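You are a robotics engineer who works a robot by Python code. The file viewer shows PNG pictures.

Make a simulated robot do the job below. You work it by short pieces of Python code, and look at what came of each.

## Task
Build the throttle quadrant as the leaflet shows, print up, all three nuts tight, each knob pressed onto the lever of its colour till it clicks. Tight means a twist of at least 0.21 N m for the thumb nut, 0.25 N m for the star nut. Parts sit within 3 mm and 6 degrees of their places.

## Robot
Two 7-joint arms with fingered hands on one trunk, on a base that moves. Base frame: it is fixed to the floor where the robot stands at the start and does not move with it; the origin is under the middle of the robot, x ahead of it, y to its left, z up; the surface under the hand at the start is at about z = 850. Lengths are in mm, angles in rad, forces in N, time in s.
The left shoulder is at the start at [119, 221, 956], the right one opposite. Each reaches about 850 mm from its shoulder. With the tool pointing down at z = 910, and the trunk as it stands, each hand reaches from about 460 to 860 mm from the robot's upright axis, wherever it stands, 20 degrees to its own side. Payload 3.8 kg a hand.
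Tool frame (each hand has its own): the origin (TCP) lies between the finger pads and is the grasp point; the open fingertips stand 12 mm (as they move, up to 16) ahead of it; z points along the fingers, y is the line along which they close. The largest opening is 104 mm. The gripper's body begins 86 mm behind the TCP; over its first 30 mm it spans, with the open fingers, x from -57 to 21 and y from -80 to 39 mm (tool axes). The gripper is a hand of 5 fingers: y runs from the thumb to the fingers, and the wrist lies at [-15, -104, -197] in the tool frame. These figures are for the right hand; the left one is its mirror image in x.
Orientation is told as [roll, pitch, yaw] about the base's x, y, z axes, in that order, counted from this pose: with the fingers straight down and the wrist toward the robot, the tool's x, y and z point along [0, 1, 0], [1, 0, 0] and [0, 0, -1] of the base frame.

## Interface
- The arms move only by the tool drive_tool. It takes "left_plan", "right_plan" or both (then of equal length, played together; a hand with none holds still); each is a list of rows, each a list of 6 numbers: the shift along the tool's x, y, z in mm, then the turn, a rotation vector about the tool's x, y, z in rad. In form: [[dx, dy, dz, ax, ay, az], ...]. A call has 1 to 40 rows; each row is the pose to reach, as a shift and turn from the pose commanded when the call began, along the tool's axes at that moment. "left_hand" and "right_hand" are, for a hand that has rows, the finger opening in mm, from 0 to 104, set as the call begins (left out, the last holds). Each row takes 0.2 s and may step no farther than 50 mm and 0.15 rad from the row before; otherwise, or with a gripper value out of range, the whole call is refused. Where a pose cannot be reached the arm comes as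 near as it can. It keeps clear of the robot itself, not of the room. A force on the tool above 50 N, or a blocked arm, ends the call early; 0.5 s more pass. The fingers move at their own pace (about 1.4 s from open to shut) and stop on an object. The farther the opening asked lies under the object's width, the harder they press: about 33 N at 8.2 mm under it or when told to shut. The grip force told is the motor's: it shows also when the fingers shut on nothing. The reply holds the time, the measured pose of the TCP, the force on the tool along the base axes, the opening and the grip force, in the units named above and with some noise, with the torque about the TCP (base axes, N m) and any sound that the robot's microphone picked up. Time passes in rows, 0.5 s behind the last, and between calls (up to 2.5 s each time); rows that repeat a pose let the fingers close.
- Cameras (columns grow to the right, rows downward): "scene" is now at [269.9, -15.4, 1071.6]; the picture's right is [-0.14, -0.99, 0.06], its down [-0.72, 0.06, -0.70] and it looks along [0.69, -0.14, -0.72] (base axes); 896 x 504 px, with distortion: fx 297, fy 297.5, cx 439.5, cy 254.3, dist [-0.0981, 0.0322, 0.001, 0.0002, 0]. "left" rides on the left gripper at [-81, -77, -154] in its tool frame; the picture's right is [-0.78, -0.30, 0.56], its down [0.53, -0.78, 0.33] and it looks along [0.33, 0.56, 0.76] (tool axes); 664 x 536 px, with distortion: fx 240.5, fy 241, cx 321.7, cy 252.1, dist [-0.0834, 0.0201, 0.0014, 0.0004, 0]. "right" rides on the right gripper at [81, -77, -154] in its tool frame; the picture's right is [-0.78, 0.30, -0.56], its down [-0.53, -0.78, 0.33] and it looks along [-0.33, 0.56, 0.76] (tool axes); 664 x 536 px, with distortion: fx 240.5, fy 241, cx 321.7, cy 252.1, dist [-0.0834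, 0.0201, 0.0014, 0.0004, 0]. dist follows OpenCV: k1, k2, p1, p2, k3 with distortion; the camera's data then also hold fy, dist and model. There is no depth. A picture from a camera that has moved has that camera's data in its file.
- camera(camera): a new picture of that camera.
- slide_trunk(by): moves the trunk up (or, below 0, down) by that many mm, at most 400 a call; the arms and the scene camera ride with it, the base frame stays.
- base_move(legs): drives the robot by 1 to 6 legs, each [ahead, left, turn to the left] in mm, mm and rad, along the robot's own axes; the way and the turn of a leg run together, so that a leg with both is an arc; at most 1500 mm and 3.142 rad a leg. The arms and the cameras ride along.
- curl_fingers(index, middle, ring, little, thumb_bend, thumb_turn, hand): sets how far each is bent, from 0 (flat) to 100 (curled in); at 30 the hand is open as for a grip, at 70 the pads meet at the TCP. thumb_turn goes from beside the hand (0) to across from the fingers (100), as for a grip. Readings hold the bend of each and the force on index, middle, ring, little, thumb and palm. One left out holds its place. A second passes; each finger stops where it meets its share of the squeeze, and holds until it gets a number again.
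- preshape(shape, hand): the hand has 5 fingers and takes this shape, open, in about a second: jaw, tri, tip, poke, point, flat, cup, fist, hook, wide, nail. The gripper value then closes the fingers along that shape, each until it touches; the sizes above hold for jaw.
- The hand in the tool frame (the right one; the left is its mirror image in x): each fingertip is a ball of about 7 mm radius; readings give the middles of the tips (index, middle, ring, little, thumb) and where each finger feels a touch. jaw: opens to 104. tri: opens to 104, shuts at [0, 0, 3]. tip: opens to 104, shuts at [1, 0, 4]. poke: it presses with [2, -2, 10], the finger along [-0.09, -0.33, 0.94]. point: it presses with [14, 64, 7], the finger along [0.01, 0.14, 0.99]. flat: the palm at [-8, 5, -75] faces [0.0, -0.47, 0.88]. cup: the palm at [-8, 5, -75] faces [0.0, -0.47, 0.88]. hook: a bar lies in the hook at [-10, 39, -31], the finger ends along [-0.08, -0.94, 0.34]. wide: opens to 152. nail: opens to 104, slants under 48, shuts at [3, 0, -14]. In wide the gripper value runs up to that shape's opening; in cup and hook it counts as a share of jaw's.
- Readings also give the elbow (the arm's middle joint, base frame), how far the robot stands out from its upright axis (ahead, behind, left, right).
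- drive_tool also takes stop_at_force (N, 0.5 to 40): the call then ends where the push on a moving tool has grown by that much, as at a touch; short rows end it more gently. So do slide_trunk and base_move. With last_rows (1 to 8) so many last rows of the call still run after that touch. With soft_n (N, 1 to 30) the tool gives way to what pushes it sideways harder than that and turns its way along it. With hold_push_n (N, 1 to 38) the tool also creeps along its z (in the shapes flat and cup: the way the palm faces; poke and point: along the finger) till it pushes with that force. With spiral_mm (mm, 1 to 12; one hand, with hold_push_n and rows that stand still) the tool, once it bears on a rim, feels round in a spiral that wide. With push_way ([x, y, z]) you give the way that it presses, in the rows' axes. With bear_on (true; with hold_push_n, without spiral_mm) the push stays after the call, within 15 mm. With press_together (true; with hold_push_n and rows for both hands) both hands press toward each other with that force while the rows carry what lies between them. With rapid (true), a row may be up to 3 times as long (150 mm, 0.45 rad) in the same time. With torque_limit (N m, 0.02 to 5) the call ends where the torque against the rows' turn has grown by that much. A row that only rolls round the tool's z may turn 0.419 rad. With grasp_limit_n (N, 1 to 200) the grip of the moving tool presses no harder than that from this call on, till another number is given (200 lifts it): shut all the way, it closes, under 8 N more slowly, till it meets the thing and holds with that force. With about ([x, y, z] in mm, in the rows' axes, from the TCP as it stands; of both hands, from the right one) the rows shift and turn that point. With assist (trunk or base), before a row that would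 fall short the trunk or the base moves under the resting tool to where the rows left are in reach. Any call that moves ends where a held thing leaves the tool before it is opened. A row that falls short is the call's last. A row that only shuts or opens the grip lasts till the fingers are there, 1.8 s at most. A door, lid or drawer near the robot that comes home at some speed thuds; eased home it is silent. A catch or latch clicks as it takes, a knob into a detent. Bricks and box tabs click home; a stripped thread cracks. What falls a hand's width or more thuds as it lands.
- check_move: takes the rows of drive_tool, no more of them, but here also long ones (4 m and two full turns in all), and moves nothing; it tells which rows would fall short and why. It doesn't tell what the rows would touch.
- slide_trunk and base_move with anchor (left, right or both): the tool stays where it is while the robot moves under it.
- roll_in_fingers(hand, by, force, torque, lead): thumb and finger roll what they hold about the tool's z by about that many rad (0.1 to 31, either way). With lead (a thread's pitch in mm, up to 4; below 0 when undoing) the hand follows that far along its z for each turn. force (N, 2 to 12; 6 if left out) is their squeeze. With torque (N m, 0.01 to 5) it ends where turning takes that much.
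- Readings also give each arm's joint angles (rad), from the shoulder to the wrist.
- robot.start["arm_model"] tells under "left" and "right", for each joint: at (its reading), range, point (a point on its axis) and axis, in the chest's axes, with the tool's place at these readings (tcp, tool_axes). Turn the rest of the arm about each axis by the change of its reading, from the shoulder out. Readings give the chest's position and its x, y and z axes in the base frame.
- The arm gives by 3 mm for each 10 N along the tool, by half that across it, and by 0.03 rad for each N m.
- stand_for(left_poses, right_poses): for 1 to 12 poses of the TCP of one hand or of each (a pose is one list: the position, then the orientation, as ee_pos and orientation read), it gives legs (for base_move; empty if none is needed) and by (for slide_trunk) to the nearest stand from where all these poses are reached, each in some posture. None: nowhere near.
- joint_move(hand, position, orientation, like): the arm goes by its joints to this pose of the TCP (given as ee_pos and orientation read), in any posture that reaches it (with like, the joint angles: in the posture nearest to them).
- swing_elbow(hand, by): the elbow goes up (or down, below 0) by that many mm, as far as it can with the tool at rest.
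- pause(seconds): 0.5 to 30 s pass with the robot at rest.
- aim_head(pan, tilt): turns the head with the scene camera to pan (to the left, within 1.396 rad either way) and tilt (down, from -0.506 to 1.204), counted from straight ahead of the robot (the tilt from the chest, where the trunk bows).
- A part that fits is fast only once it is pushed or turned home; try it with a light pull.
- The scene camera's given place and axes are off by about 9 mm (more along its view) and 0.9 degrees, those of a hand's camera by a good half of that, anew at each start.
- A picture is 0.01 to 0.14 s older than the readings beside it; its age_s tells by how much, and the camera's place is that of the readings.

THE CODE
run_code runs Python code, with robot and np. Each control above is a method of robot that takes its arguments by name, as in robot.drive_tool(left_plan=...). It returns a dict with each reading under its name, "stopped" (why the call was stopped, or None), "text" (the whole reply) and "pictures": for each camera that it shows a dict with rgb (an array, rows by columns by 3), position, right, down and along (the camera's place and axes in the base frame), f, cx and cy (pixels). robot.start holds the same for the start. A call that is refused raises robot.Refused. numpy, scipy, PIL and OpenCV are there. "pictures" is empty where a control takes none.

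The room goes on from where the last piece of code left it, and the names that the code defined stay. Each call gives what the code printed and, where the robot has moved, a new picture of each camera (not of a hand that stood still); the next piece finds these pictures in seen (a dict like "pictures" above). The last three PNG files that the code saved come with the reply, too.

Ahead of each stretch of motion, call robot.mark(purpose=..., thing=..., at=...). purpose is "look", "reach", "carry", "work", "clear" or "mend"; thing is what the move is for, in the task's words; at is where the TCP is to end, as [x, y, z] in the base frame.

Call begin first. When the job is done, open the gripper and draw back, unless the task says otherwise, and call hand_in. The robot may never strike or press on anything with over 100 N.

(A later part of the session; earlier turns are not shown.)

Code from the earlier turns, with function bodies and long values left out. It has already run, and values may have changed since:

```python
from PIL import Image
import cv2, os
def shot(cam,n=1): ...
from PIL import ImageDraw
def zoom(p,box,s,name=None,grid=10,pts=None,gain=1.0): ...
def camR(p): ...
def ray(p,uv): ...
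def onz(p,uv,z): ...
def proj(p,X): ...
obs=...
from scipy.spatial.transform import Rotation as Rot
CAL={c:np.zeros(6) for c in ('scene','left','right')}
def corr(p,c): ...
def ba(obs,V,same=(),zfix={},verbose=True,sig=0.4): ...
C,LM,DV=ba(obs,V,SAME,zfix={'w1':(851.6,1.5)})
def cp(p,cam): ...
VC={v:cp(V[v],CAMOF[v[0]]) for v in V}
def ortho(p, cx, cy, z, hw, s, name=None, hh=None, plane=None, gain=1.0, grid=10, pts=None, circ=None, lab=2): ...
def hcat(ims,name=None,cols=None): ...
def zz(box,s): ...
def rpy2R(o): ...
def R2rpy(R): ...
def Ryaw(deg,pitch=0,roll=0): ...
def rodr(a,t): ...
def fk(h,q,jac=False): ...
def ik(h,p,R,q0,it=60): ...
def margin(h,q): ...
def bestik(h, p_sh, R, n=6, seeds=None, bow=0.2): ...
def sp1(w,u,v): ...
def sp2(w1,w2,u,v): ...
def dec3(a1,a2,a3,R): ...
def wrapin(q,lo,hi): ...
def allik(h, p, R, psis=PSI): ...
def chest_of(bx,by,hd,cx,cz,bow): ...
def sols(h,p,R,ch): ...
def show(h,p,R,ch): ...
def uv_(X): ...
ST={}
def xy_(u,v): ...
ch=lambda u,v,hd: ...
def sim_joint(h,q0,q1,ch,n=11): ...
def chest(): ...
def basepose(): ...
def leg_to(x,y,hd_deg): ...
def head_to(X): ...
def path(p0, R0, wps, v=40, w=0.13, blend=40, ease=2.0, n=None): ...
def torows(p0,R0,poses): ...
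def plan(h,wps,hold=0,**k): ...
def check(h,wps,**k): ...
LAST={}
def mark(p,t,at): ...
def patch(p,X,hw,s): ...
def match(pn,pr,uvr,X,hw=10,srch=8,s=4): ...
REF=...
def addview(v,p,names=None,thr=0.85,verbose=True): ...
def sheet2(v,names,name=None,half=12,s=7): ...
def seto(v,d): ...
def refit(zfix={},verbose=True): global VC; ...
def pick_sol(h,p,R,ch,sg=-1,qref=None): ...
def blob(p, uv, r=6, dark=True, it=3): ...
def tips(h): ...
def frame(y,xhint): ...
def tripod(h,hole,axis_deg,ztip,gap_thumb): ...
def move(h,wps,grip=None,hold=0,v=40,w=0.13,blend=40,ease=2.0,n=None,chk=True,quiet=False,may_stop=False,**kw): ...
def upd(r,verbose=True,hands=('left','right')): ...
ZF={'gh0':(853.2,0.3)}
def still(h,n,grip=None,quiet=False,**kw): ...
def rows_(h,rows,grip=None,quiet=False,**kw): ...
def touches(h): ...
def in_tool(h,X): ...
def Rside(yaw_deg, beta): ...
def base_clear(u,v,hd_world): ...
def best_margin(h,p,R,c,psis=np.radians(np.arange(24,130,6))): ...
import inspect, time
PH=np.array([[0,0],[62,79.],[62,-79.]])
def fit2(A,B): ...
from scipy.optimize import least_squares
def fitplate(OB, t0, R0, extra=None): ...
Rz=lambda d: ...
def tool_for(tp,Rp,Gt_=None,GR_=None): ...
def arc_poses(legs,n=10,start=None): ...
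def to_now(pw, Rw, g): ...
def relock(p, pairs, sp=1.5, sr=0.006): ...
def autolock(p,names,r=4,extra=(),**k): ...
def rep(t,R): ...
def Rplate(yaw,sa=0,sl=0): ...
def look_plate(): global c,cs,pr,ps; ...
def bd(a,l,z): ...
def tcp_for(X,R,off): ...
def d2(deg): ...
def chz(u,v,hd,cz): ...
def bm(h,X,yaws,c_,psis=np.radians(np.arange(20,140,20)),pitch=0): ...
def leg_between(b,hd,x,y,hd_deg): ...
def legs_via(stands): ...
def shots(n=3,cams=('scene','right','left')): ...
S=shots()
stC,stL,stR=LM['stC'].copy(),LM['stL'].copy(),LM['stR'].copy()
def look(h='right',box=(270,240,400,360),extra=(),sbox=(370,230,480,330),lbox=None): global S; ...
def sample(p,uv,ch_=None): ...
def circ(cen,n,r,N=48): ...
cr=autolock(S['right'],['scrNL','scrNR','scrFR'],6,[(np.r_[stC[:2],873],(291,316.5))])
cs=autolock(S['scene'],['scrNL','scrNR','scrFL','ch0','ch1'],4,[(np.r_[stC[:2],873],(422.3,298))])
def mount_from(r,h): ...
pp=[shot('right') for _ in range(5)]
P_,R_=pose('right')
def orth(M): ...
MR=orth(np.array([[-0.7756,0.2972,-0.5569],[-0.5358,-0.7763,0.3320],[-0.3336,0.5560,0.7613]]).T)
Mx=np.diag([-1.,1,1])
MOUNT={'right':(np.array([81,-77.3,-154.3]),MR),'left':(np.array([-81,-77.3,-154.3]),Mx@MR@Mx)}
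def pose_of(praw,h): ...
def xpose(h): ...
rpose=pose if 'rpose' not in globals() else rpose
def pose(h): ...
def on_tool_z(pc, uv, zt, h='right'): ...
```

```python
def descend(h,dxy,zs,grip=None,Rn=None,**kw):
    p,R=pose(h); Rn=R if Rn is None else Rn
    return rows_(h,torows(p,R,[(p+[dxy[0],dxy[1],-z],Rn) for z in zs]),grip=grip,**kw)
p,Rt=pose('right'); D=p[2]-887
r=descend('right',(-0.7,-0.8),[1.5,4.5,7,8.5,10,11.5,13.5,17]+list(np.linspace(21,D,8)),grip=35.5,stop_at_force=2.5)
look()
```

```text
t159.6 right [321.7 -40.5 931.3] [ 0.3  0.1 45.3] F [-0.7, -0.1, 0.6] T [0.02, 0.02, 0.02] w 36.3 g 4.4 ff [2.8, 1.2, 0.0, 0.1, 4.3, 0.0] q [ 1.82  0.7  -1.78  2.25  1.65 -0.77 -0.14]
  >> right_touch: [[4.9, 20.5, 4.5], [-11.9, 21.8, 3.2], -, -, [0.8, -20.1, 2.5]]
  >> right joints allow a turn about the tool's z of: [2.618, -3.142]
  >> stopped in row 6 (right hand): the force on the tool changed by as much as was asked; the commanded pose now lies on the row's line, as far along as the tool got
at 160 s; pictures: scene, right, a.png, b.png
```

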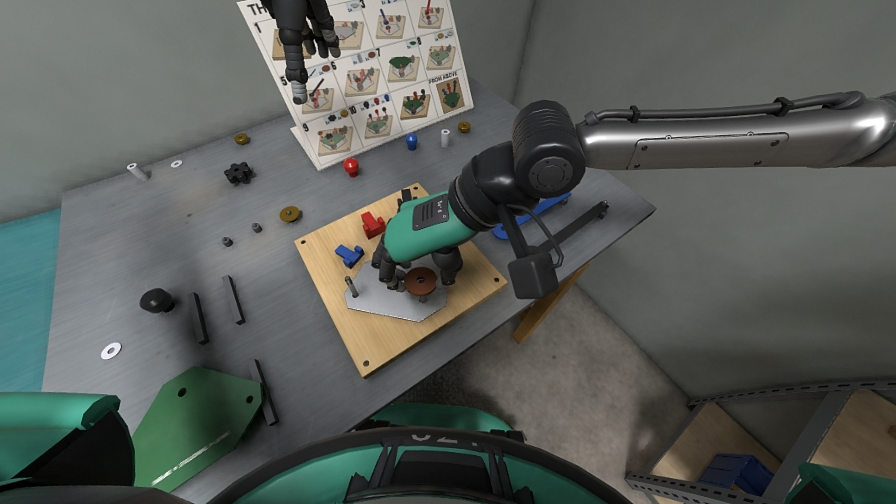

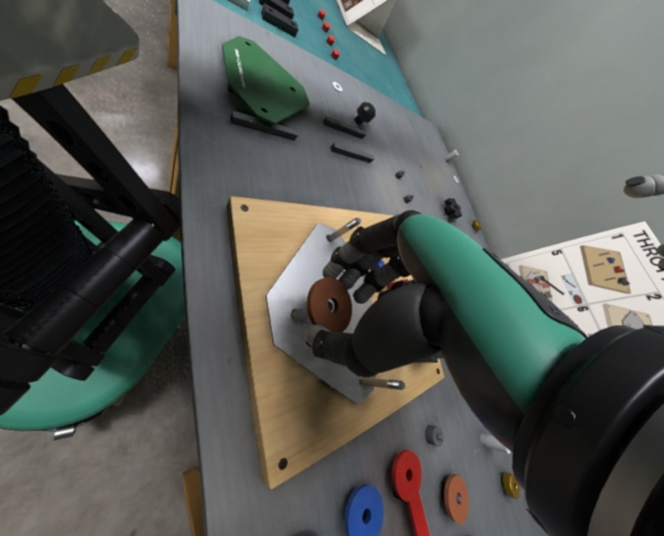

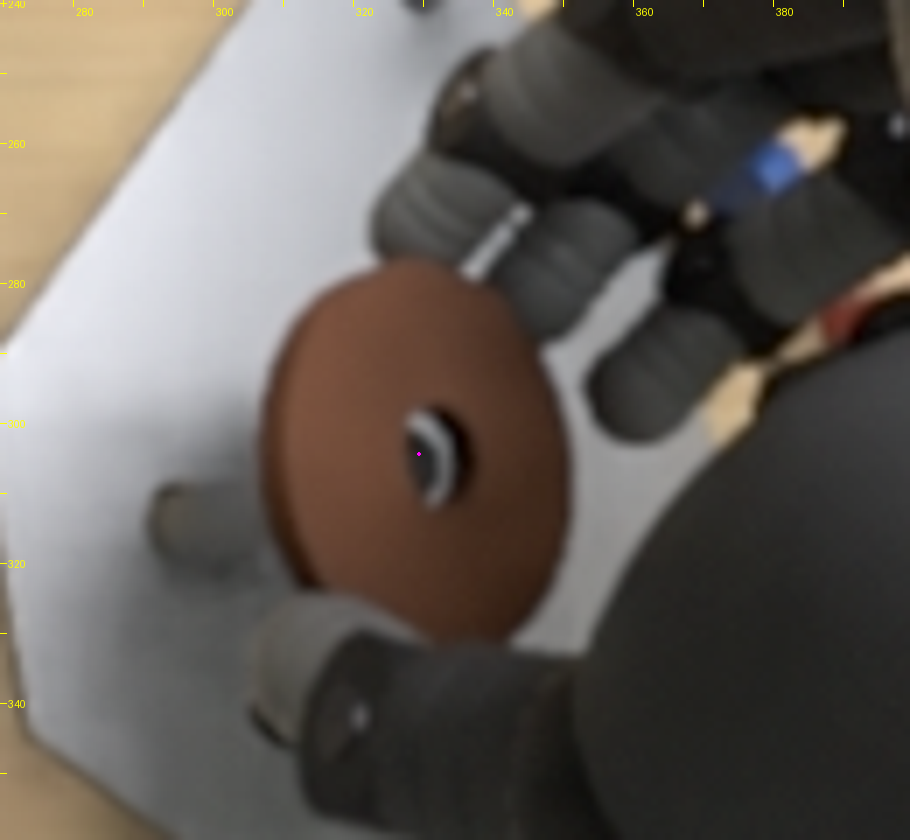

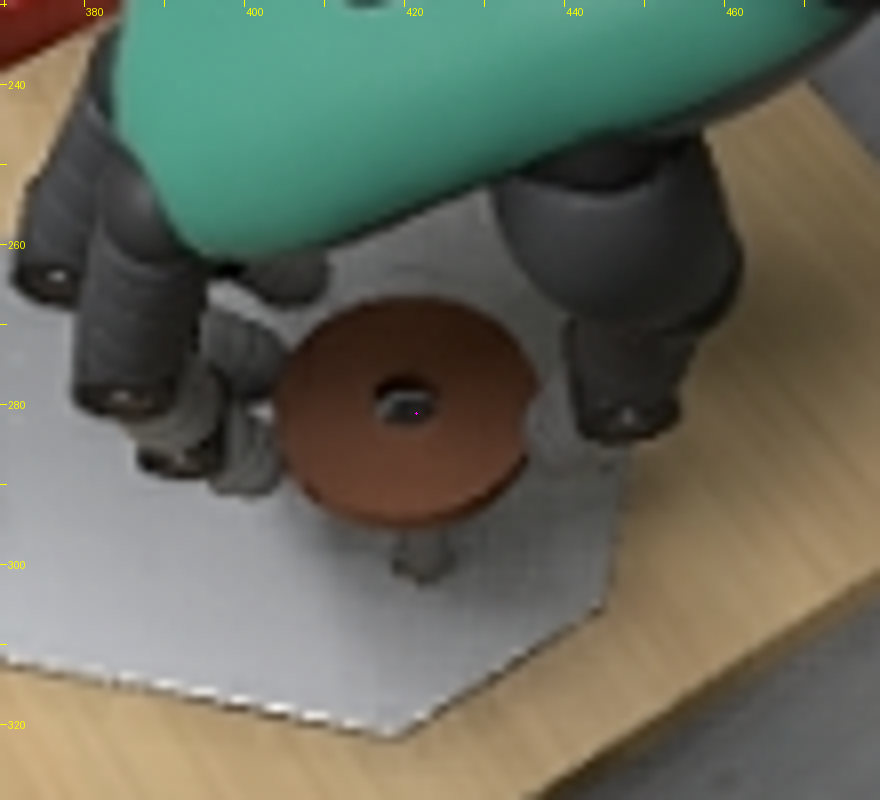

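```python
p2,R2=pose('right'); print(p,p2,p2-p)
S=shots(6,('scene','right'))
cr=autolock(S['right'],['scrNL','scrNR','scrFR'],6)
cs=autolock(S['scene'],['scrNL','scrNR','scrFL','ch0','ch1'],4)
n=np.array([0,0,1.]); P=np.r_[circ(stC,n,4,24),circ(stC-n,n,5,24),circ(np.r_[stC[:2],873],n,5,24)]
zoom(cr,(285,280,355,330),16,'a.png',pts=proj(cr,P),gain=1.6); zoom(cs,(400,262,442,306),20,'b.png',pts=proj(cs,P),gain=1.6)
```

```text
[320.8  -39.96 939.13] [319.45 -41.3  931.64] [-1.35 -1.34 -7.49]
relock [0.2 0.  0.7] [ 0.03 -0.04  0.08] res 0.05
relock [-0.4 -1.1  0.4] [-0.03  0.02  0.04] res 0.27
at 160 s; pictures: a.png, b.png
```

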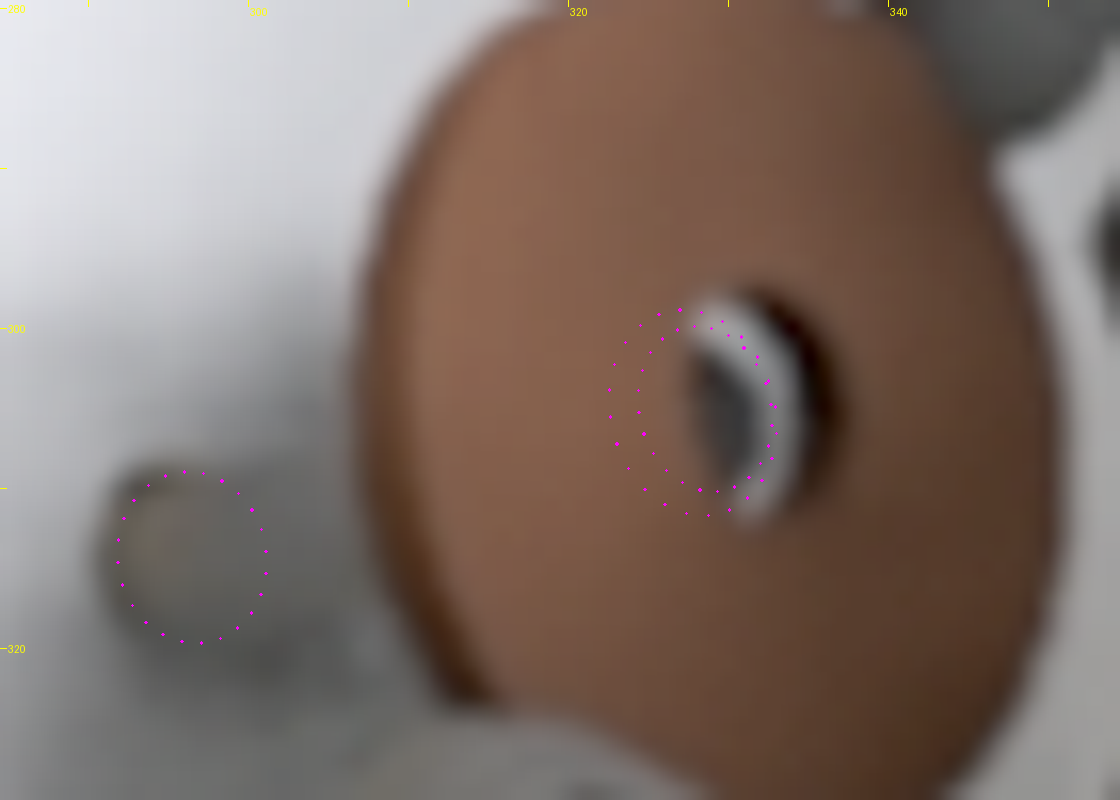

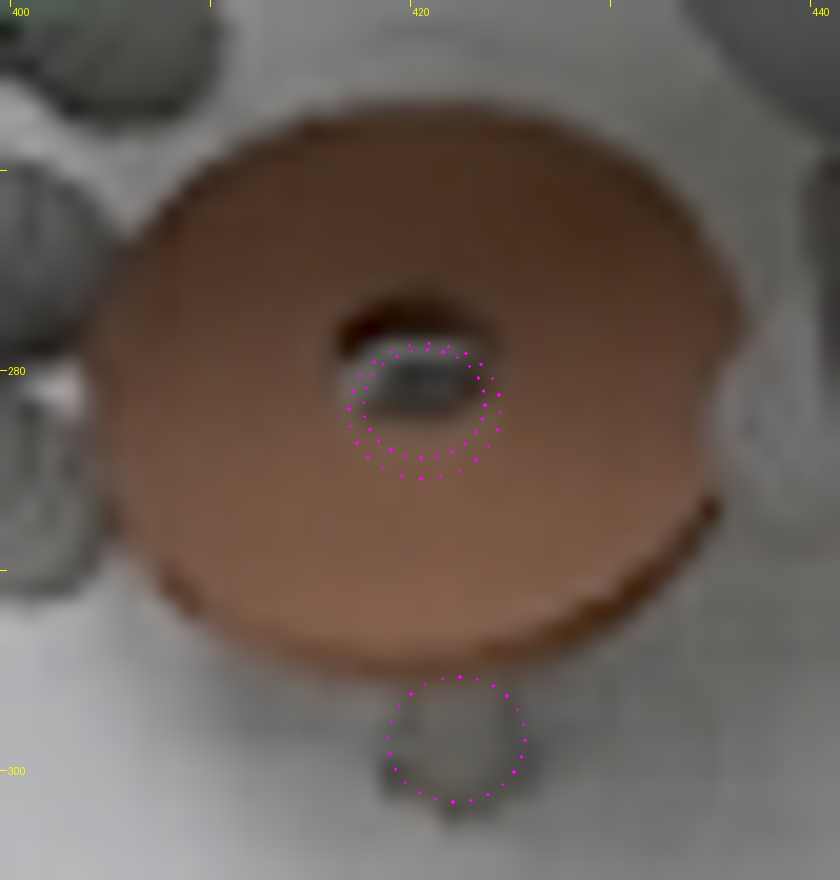

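```python
p,Rt=pose('right'); D=p[2]-887
r=descend('right',(-1.4,-0.1),[-0.3,1,2.5,4,6,9]+list(np.linspace(13,D,8)),stop_at_force=3)
print(pose('right')[0]); look()
```

```text
t162.8 right [319.4 -41.6 887.1] [ 0.3  0.1 45.3] F [-0.4, -0.1, -0.2] T [0.02, -0.04, -0.05] w 36.3 g 1.6 ff [1.6, 0.6, 0.0, 0.0, 2.1, 0.0] q [ 1.73  0.69 -1.85  2.22  1.52 -0.71 -0.13]
  >> right_touch: [[5.0, 20.7, 4.4], [-11.3, 20.9, 4.3], -, -, [-0.1, -19.9, 2.4]]
  >> right joints allow a turn about the tool's z of: [2.618, -3.142]
[319.4  -41.71 887.53]
at 163 s; pictures: scene, right, a.png, b.png
```

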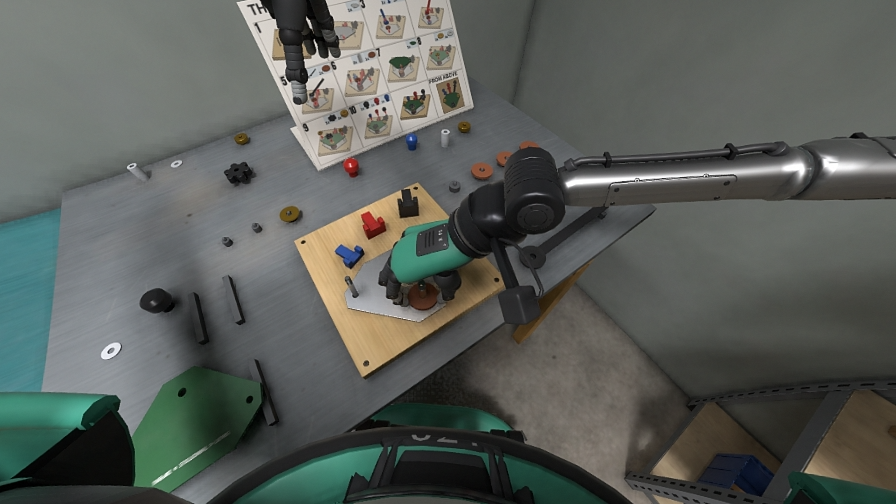

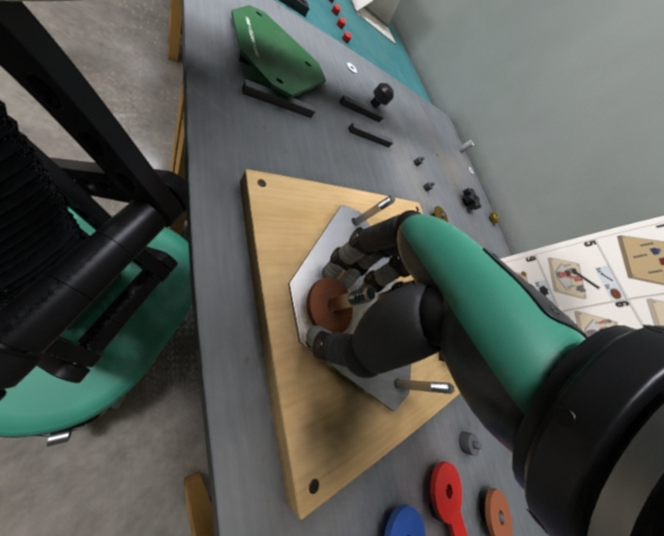

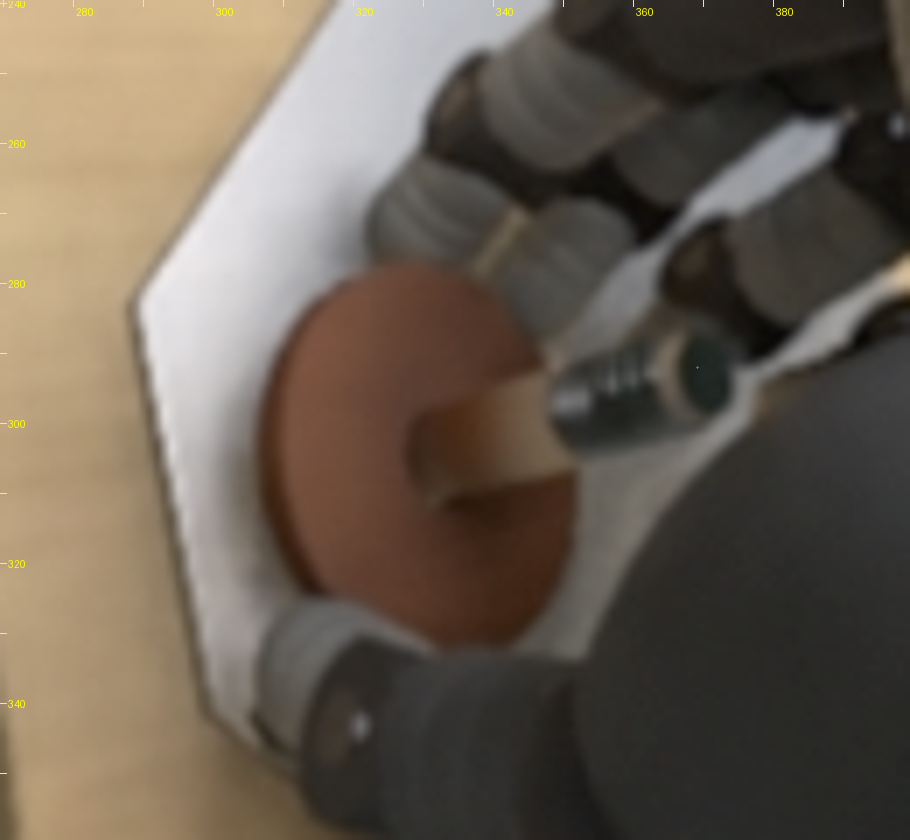

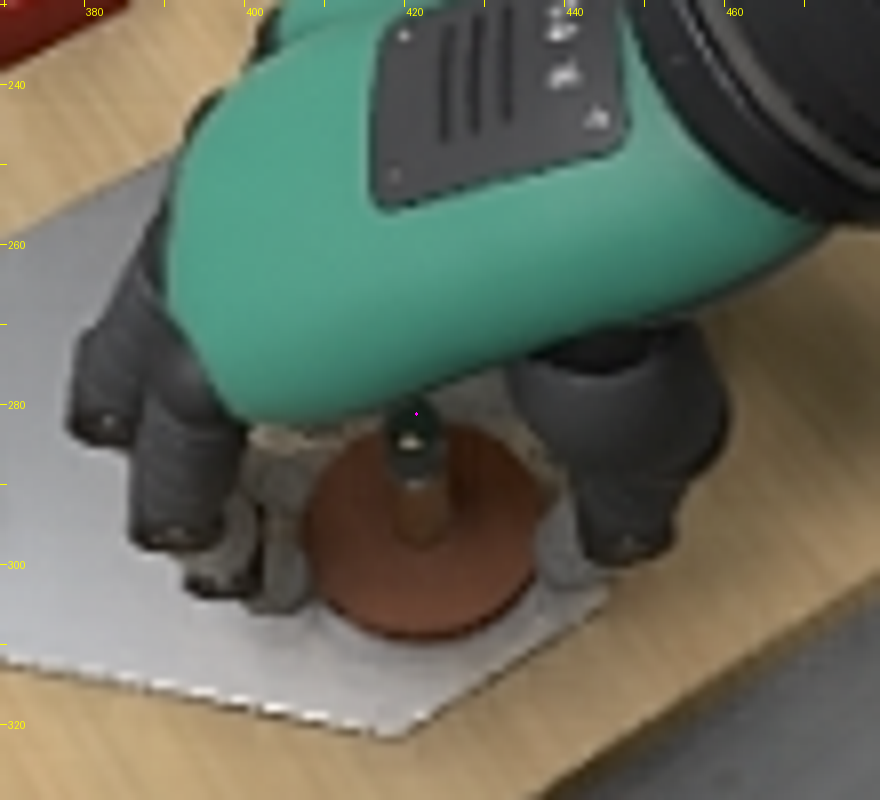

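```python
def orthoT(p,org,yaw,z,a0,a1,l0,l1,s,name=None,gain=1.0,lines=(),circs=(),plane=None):
    # picture right = +a (along yaw), picture up = +l
    A,L=np.meshgrid(a0+(np.arange(int((a1-a0)*s))+.5)/s,l1-(np.arange(int((l1-l0)*s))+.5)/s)
    e=d2(yaw);f=d2(yaw+90); X=np.r_[org[:2],z]+A[...,None]*e+L[...,None]*f
    if plane is not None: X[...,2]+=plane[0]*A+plane[1]*L
    uv=proj(p,X.reshape(-1,3)).astype(np.float32).reshape(*A.shape,2); rgb=cv2.remap(p['rgb'],uv[...,0],uv[...,1],cv2.INTER_CUBIC)
    if gain!=1: rgb=(255*(rgb/255.)**(1/gain)).astype(np.uint8)
    im=Image.fromarray(rgb); d=ImageDraw.Draw(im); F=lambda a,l:((a-a0)*s,(l1-l)*s)
    for a in range(int(np.ceil(a0/10))*10,int(a1),10):
        x=F(a,0)[0]; d.line([(x,0),(x,6)],fill=(255,255,0)); d.text((x-6,8),str(a),fill=(255,255,0))
    for l in range(int(np.ceil(l0/10))*10,int(l1),10):
        y=F(0,l)[1]; d.line([(0,y),(6,y)],fill=(255,255,0)); d.text((8,y-5),str(l),fill=(255,255,0))
    for l in lines:
        for a in np.arange(a0,a1,2.): d.point(F(a,l),fill=(0,255,255))
    for a,l,r_ in circs:
        x,y=F(a,l); d.ellipse([x-r_*s,y-r_*s,x+r_*s,y+r_*s],outline=(0,255,255))
    if name: im.save(name)
    return im
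def vcat(ims,name):
    W=max(i.width for i in ims); H=sum(i.height+4 for i in ims); o=Image.new('RGB',(W,H)); y=0
    for i in ims: o.paste(i,(0,y)); y+=i.height+4
    o.save(name)
vcat([orthoT(VC['R5'],LM[k],-99.55,866.2,-30,215,-30,30,5,gain=1.4,lines=(-9,9),circs=[(0,0,22),(0,0,5.75)]) for k in('bluH','redH','blkH')],'a.png')
vcat([orthoT(VC['S6'],LM[k],-99.55,866.2,-30,215,-30,30,5,gain=1.4,lines=(-9,9),circs=[(0,0,22),(0,0,5.75)]) for k in('bluH','redH','blkH')],'b.png')
vcat([orthoT(VC['L1'],stC,y,z,100,215,-25,25,8,gain=1.6,lines=(-9,9)) for y,z in((14.45,877),(-9.55,887.5),(-33.55,898))],'c.png')
```

```text
at 163 s; pictures: a.png, b.png, c.png
```

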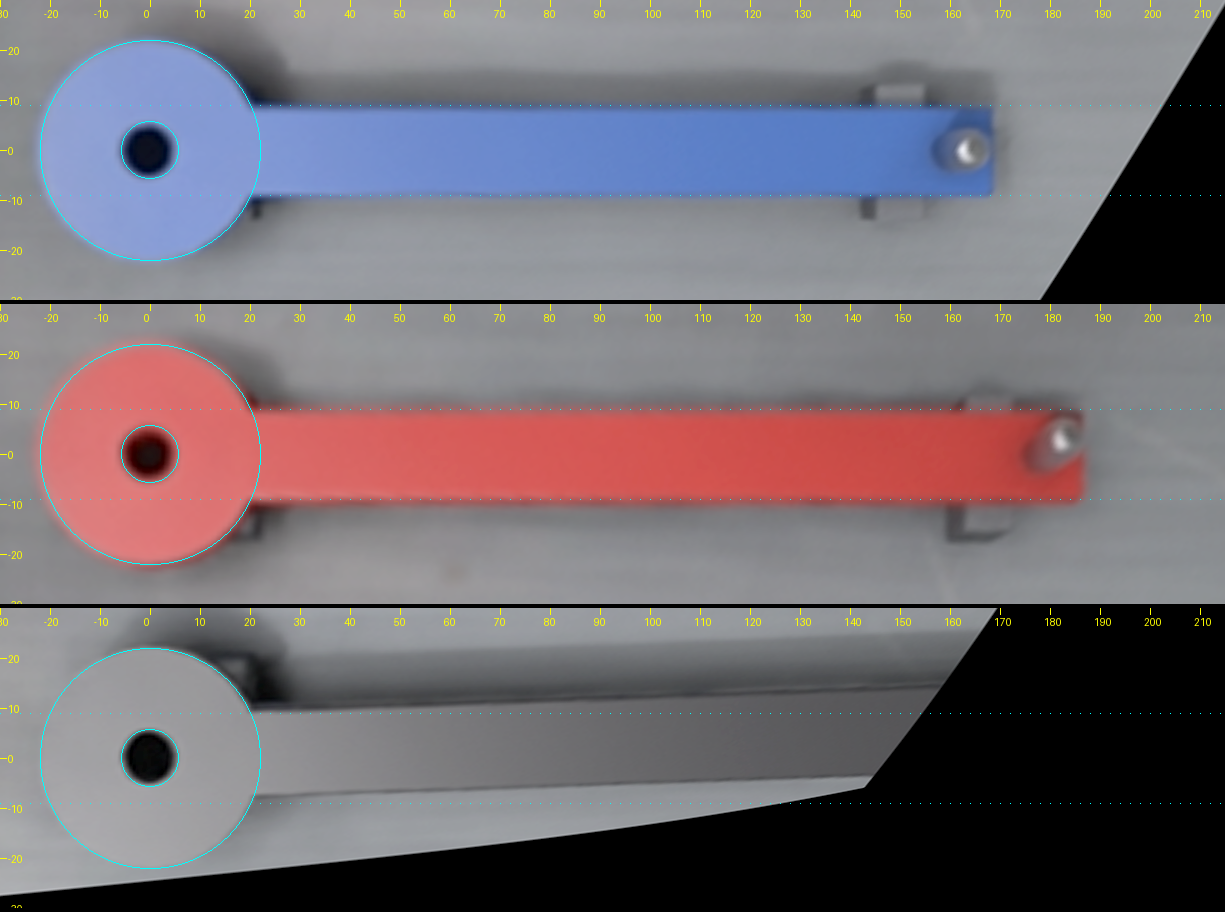

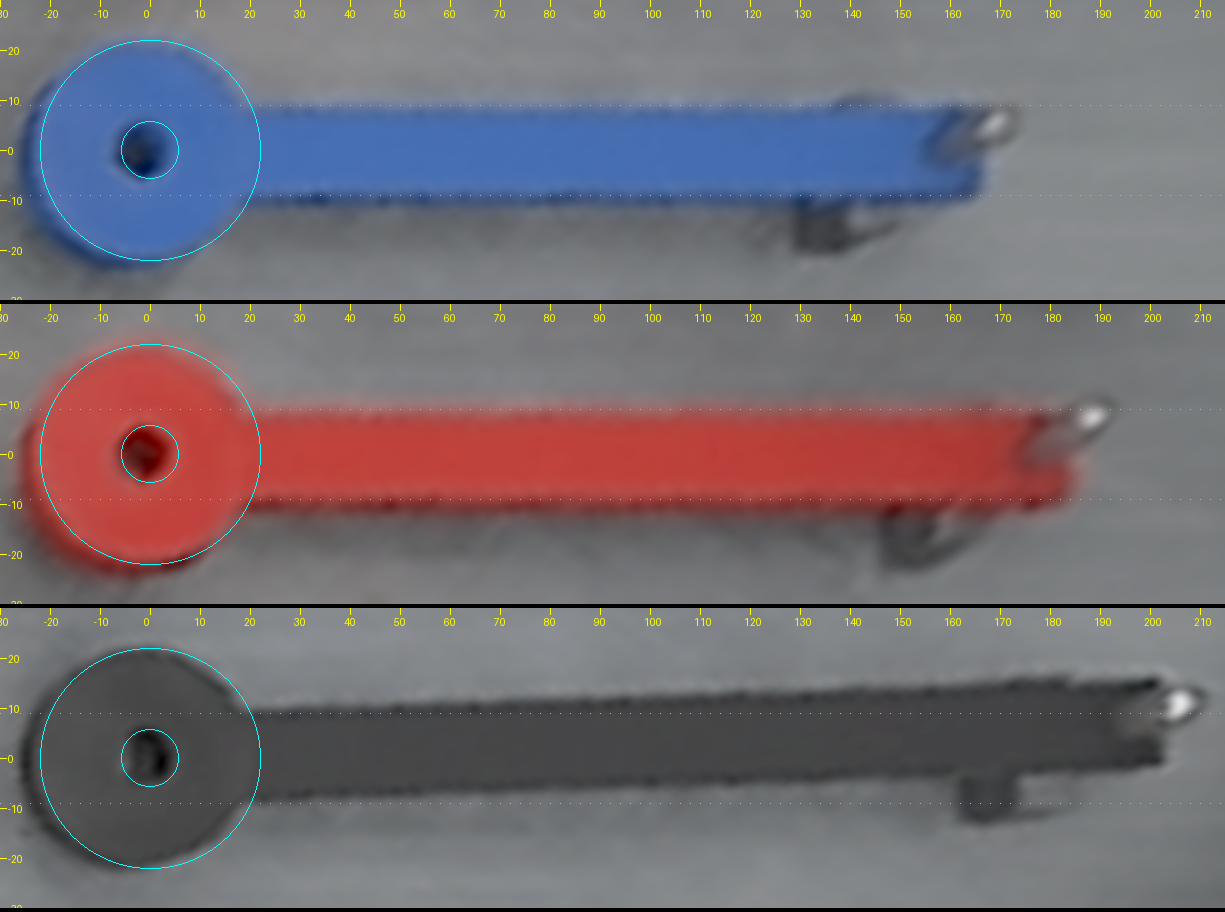

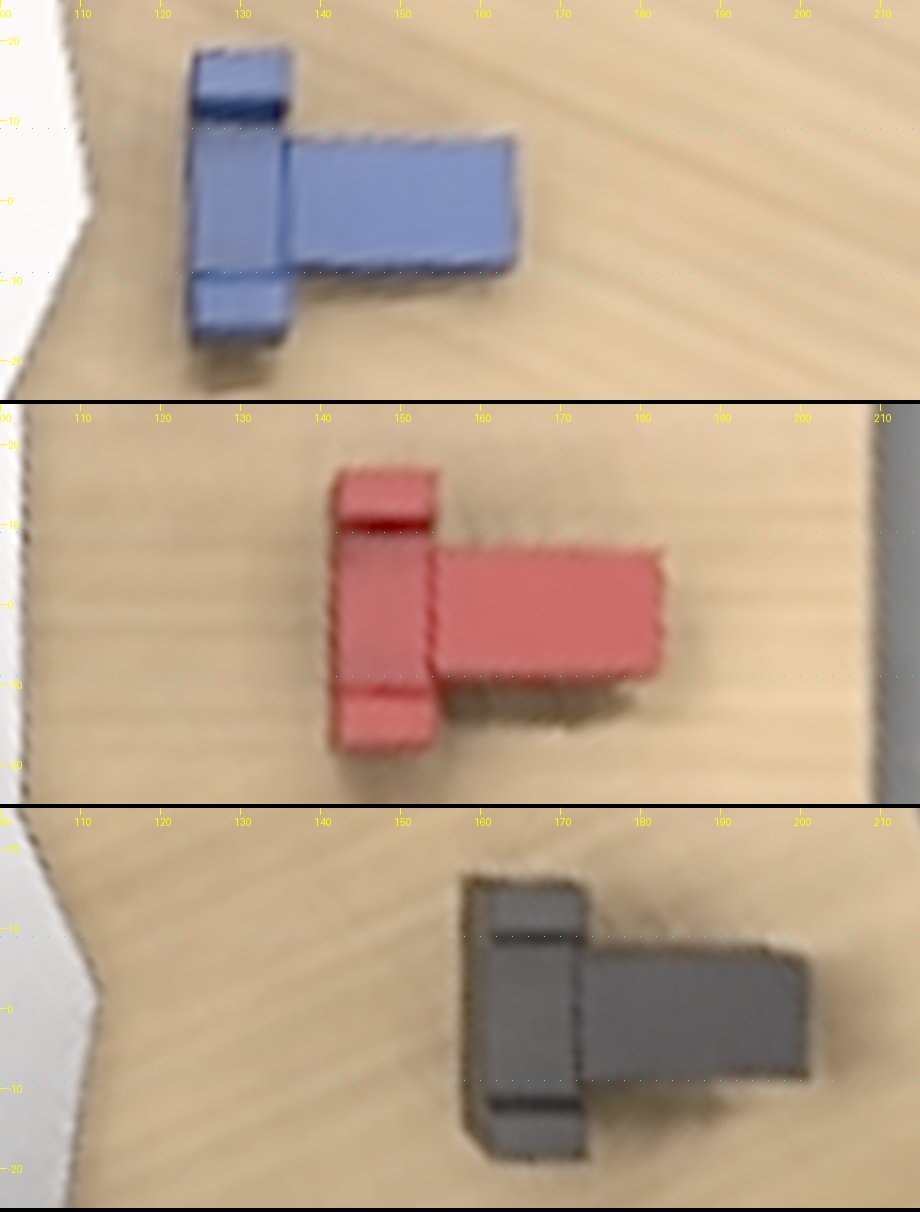

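```python
LDIR={'bluH':-99.6,'redH':-99.75,'blkH':-97.3}; CDIR={'bluH':14.35,'redH':-9.75,'blkH':-33.75}
def lever_grip(k,r0):
    R=Ryaw(LDIR[k]+90); return tcp_for(np.r_[LM[k][:2],863.2]+r0*d2(LDIR[k]),R,[0,1.5,3.0]),R
g,Rg=lever_grip('bluH',36); print(g)
p,Rt=pose('right')
mark('clear','brown disc',p+[0,0,60]); 
wps=[(p+[0,0,62],Rt),(np.r_[(p*.35+g*.65)[:2],950],Ryaw(8)),(g+[0,0,40],Rg),(g,Rg)]
mark('reach','blue lever',g)
r=move('right',wps,grip=46,v=30,blend=20,hold=1,may_stop=True)
p,Rt=pose('right'); print('aim err',p-g)
S=shots(3,('scene','right'))
zoom(S['right'],(200,200,430,400),5,'a.png',pts=proj(S['right'],np.r_[tips('right'),[LM['bluH']]]))
zoom(S['scene'],(390,260,460,330),12,'b.png',pts=proj(S['scene'],circ(np.r_[stC[:2],877],np.array([0,0,1.]),22)))
```

```text
[ 320.2  -270.82  866.2 ]
t166.1 right [ 319.1 -269.6  865.6] [-0.1  0.1 -9.5] F [-0.1, 0.1, -0.5] T [0.03, 0.0, -0.02] w 45.0 g 0.0 ff [0.0, 0.1, 0.0, 0.1, 0.0, 0.1] q [ 1.74  1.01 -1.91  2.05  1.09 -0.72  0.59]
  >> right joints allow a turn about the tool's z of: [2.443, -3.316]
aim err [ 0.61 -0.48 -0.41]
at 166 s; pictures: scene, right, a.png, b.png
```

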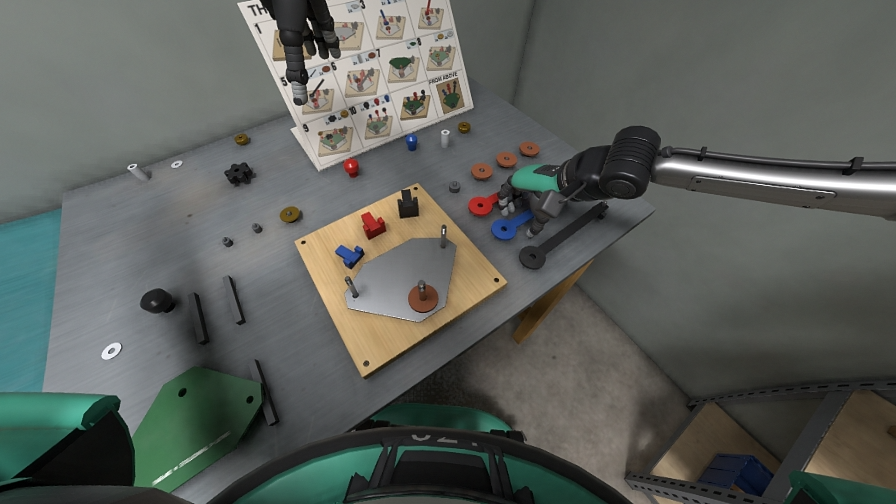

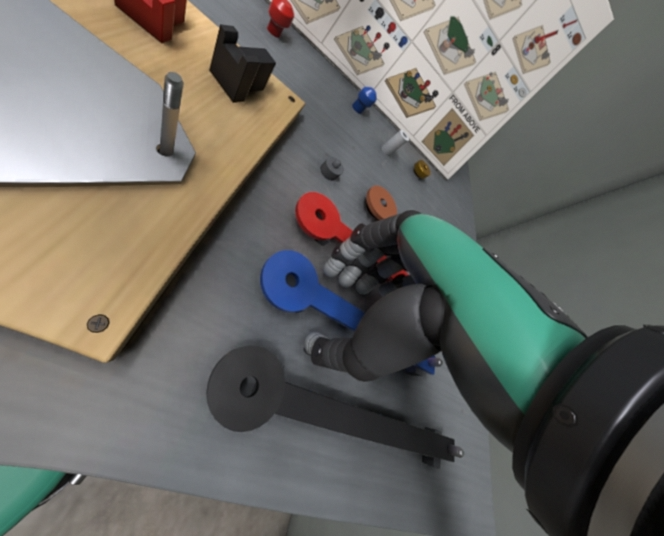

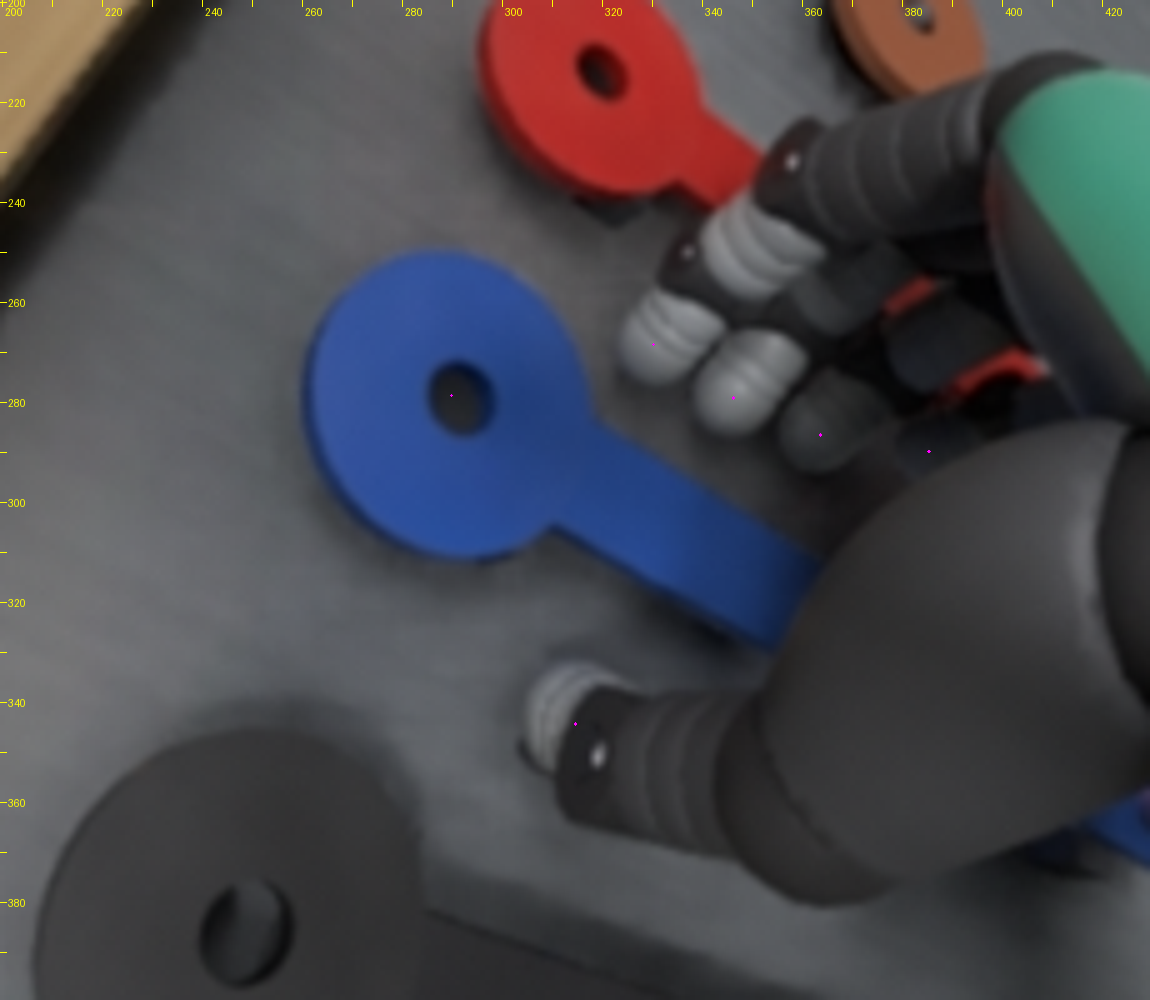

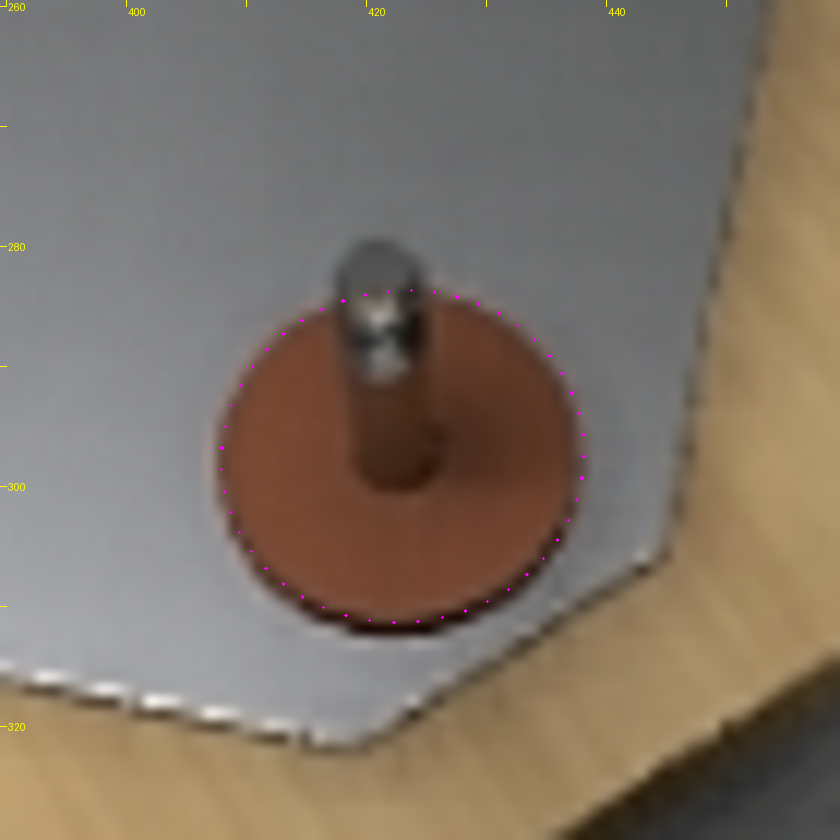

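```python
raw=shot('right',5)
addview('R6',raw,['scrNR','scrFR','redH','bluH','blkH','scrNL','stR'],thr=0.8)
refit(ZF,verbose=False)
print({k:np.round(v,4).tolist() for k,v in CAL.items()})
print({k:(LM[k]).round(1).tolist() for k in('stC','stL','stR','redH','bluH','blkH','scrNR','scrFR','d2')})
pc=cp(raw,'right'); print({k:(np.array(obs[k]['R6'])-proj(pc,LM[k])[0]).round(2).tolist() for k in obs if 'R6' in obs[k]})
```

```text
R6 [('scrFR', 0.99, [1.6, 1.3]), ('scrNR', 0.99, [7.1, 0.2]), ('redH', 0.99, [1.6, 0.6]), ('bluH', 0.9, [2.9, 0.1])]
{'scene': [-0.2064, 4.8278, -6.8225, -0.004, 0.012, -0.0135], 'left': [2.8898, -1.4695, 6.5049, -0.0058, 0.007, 0.0018], 'right': [-7.3949, -3.9089, 7.5516, -0.0026, 0.0061, 0.0016]}
{'stC': [323.5, -42.6, 925.9], 'stL': [397.9, 24.9, 923.6], 'stR': [371.5, -130.9, 923.6], 'redH': [392.1, -246.9, 866.2], 'bluH': [327.2, -236.1, 866.2], 'blkH': [257.1, -225.7, 866.3], 'scrNR': [270.1, -147.5, 868.9], 'scrFR': [503.8, -186.6, 869.1], 'd2': [453.7, -321.0, 866.1]}
{'scrFR': [0.55, 0.54], 'scrNR': [2.44, 0.36], 'redH': [0.47, 0.36], 'bluH': [1.14, 0.14]}
at 166 s; pictures: none, as the robot has not moved
```

```python
src=inspect.getsource(ba).replace("r.append(D[j]/pv)","r.append(D[j]/(pv if v[0]=='S' else np.array([1.1,1.1,1.1,.0007,.0007,.0007])))")
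exec(src)
refit(ZF,verbose=True)
print(robot.check_move(right_plan=[[0,0,0,0,0,0]])['text'])
print(robot.check_move(right_plan=[[0,0,0,0,0,3.14159]])['text'])
print(robot.check_move(right_plan=[[0,0,0,3.14159,0,0]])['text'])
print(robot.check_move(right_plan=[[0,0,0,0,0,0]]).keys())
```

```text
scene [-0.8  3.9 -6.6] [-0.21  0.67 -0.78] sd [0.4 0.5 0.4]
left [ 1.3 -1.7  6.7] [-0.32  0.39  0.1 ] sd [1.3 1.2 1. ]
right [-5.6 -4.9  8.1] [-0.15  0.3   0.09] sd [1.  0.8 0.7]
L0 rms 0.16 max tn2 0.5 [ 1.1 -0.8 -0.3] [0.01 0.02 0.01]
L1 rms 0.09 max scrFL 0.2 [-0.9  0.6  0.5] [-0.01 -0.01 -0.01]
R0 rms 0.19 max tn1 0.6 [-0.9 -1.5 -0.6] [ 0.01 -0.01 -0.01]
R2 rms 0.2 max gh2 0.4 [ 0.5 -0.9 -0.5] [0.   0.01 0.01]
R3 rms 0.18 max gh1 0.4 [0.4 0.6 1.2] [0.01 0.   0.  ]
R4 rms 0.12 max gh0 0.2 [1.4 1.  0.7] [-0.  0. -0.]
R5 rms 0.14 max scrFL 0.3 [-0.2  0.8  0.4] [-0.01 -0.   -0.  ]
R6 rms 0.14 max bluH 0.2 [-2.1 -0.6 -1. ] [-0.   -0.    0.01]
S0 rms 0.14 max stC 0.4 [-0.1  0.1  0.1] [ 0.01 -0.   -0.02]
S1 rms 0.12 max tn2 0.3 [-0.   0.  -0.3] [-0.01 -0.01 -0.  ]
S2 rms 0.14 max stC 0.4 [ 0.  -0.3  0.2] [-0.01 -0.    0.  ]
S3 rms 0.14 max sp2 0.3 [-0.1  0.2 -0.1] [0.01 0.   0.01]
S4 rms 0.11 max blkH 0.3 [ 0.  -0.1  0.1] [ 0.   -0.01  0.01]
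S5 rms 0.18 max gold 0.5 [-0.  0.  0.] [-0.02 -0.01 -0.01]
S6 rms 0.14 max blkH 0.4 [ 0.2 -0.   0. ] [0.02 0.04 0.  ]
scrFL [542.9  34.7 869.2] [0.6 0.5 0.6]
scrFR [ 505.5 -186.3  869.2] [0.6 0.6 0.6]
scrNL [308.7  74.1 869.2] [0.4 0.4 0.6]
scrNR [ 271.3 -147.1  869.1] [0.4 0.5 0.6]
w1 [587.4 345.2 851. ] [0.7 0.7 0.5]
w2 [966.  140.5 850.9] [1.2 0.9 0.6]
sp2 [966.1 207.5 883.7] [1.7 1.1 0.7]
sp1 [ 580.3 -339.   883.7] [0.9 0.9 0.7]
tn2 [927.4  -5.3 865.8] [1.2 0.9 0.7]
tn1 [ 587.8 -409.   866. ] [1.  1.1 0.7]
star [805.4  47.1 873.2] [0.9 0.8 0.6]
gh0 [818.4 189.5 853.4] [0.9 0.8 0.3]
gh1 [907.1 237.5 853.5] [1.2 0.9 0.4]
gh2 [750.9 263.6 853.6] [0.9 0.8 0.4]
ch0 [448.  280.4 862.3] [0.6 0.6 0.6]
ch1 [373.8 212.7 869.9] [0.5 0.6 0.7]
ch2 [399.4 367.6 855.7] [0.8 1.2 1.1]
stC [325.  -42.2 925.7] [0.7 0.4 1. ]
stL [399.2  25.4 923.8] [0.5 0.4 0.6]
stR [ 372.8 -130.6  923.8] [0.5 0.5 0.6]
redH [ 393.6 -246.7  866.2] [0.5 0.6 0.6]
bluH [ 328.5 -235.9  866.2] [0.5 0.6 0.6]
blkH [ 258.4 -225.5  866.3] [0.5 0.6 0.6]
d1 [ 466.7 -253.9  866.1] [0.7 0.7 0.7]
d2 [ 455.4 -321.1  866.1] [0.7 0.8 0.7]
d3 [ 443.9 -388.2  866.1] [0.7 1.  0.7]
d4 [ 432.5 -455.4  866.1] [0.8 1.1 0.7]
gold [624.9  21.  864. ] [0.8 0.6 0.7]
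every row is in reach
right fingertips at the last pose, as now bent (base frame): [[350.0, -269.0, 862.0], [347.0, -286.0, 862.0], [346.0, -303.0, 865.0], [344.0, -317.0, 878.0], [289.0, -265.0, 862.0]]
right hand would fall short: row 1 (row 1: joint 3, 7 at its end (1 is at the shoulder); short by 2.0 mm and 0.262 rad; another posture of the arm reaches the last pose; with assist the robot looks for a place from which the rows are in reach)
right fingertips at the last pose, as now bent (base frame): [[289.0, -271.0, 861.0], [292.0, -254.0, 861.0], [294.0, -238.0, 864.0], [295.0, -224.0, 877.0], [350.0, -275.0, 863.0]]
right hand would fall short: row 1 (row 1: joint 6 at its end (1 is at the shoulder); short by 1.0 mm and 1.78 rad; no clear posture reaches the last pose from here; it does with the base 0.0 mm ahead and 200.0 to the left and the trunk moved by -150.0; with assist the robot looks for a place from which the rows are in reach)
right fingertips at the last pose, as now bent (base frame): [[291.0, -259.0, 869.0], [288.0, -276.0, 869.0], [284.0, -293.0, 866.0], [281.0, -306.0, 853.0], [350.0, -275.0, 869.0]]
dict_keys(['stopped', 'text', 'every row is in reach', 'right fingertips at the last pose, as now bent (base frame)', 'pictures'])
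at 166 s; pictures: scene
```

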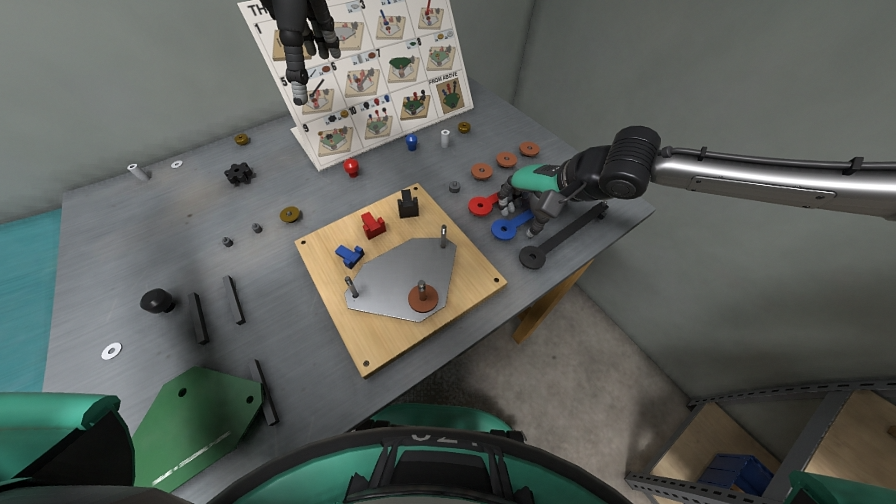

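```python
stC,stL,stR=LM['stC'].copy(),LM['stL'].copy(),LM['stR'].copy()
tS,thS,_,rs=fit2(PH,np.array([stC[:2],stL[:2],stR[:2]])); print(tS,np.degrees(thS))
_CM={}
def cmdinfo(h):
    key=(h,ST['t'])
    if key in _CM: return _CM[key]
    rows=[[0,0,-300.3,0,0,0],[300.6,0,0,np.pi,0,0],[0,300.2,0,0,np.pi,0],[-300.4,-300.7,0,0,0,np.pi]]
    Y=np.array([robot.check_move(**{h+'_plan':[[float(x) for x in r_]]})[h+' fingertips at the last pose, as now bent (base frame)'] for r_ in rows],float)
    p0,R0=rpose(h); T0=np.array(ST[h+'_fingertips']); Q=[Rot.from_rotvec(r_[3:]).as_matrix() for r_ in rows]
    def f(x):
        R=Rot.from_rotvec(x[3:6]).as_matrix()@R0; T=x[6:].reshape(5,3)
        return np.concatenate([(x[:3]+(np.array(r_[:3])+T@q.T)@R.T-y).ravel() for r_,q,y in zip(rows,Q,Y)])
    s=least_squares(f,np.r_[p0,0,0,0,T0.ravel()]); assert np.abs(s.fun).max()<1.2,np.abs(s.fun).max()
    _CM[key]=(s.x[:3],Rot.from_rotvec(s.x[3:6]).as_matrix()@R0,s.x[6:].reshape(5,3)); return _CM[key]
t0=time.time(); a,b,T=cmdinfo('right'); print(time.time()-t0)
print('cmd',a.round(2),'read',rpose('right')[0],'pic',xpose('right')[0].round(2),np.degrees(Rot.from_matrix(b.T@rpose('right')[1]).as_rotvec()).round(2)); print(T.round(1)); print(ST['right_fingertips'])
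def lockpic(h,raw,names,r=None,extra=()):
    # returns corrected picture and the hand's true pose
    pc=cp(raw,h); pairs=list(extra)
    for n in names:
        rv,hw=REF[n]; uv,sc=match(pc,VC[rv],obs[n][rv],LM[n],hw)
        if uv is not None and sc>.85: pairs.append((LM[n],uv))
    q=relock(pc,pairs,sp=1.1,sr=0.0008); P,R=pose_of(raw,h)
    return q,P+(np.array(q['position'])-pc['position']),R
q,P,R=lockpic('right',raw,['scrNR','scrFR','redH','bluH']); print('locked',P.round(2))
def pose(h): return cmdinfo(h)[:2]
```

```text
[324.89 -42.2 ] -9.615626944988746
1.6928937435150146
cmd [ 319.62 -270.27  865.43] read [ 319.1 -269.6  865.6] pic [ 320.81 -271.3   865.79] [ 0.24 -0.06 -0.09]
[[  5.9  30.    3.9]
 [-11.1  30.2   3.9]
 [-27.6  31.2   0.9]
 [-41.8  31.9 -12.1]
 [ -0.  -31.2   2.9]]
[[6.3, 30.1, 4.4], [-11.2, 29.9, 4.1], [-28.1, 31.2, 0.6], [-41.4, 32.1, -12.1], [-0.3, -30.6, 2.8]]
relock [-0.3  2.3 -0.2] [ 0.01  0.   -0.01] res 0.25
locked [ 320.53 -268.99  865.61]
at 166 s; pictures: scene
```

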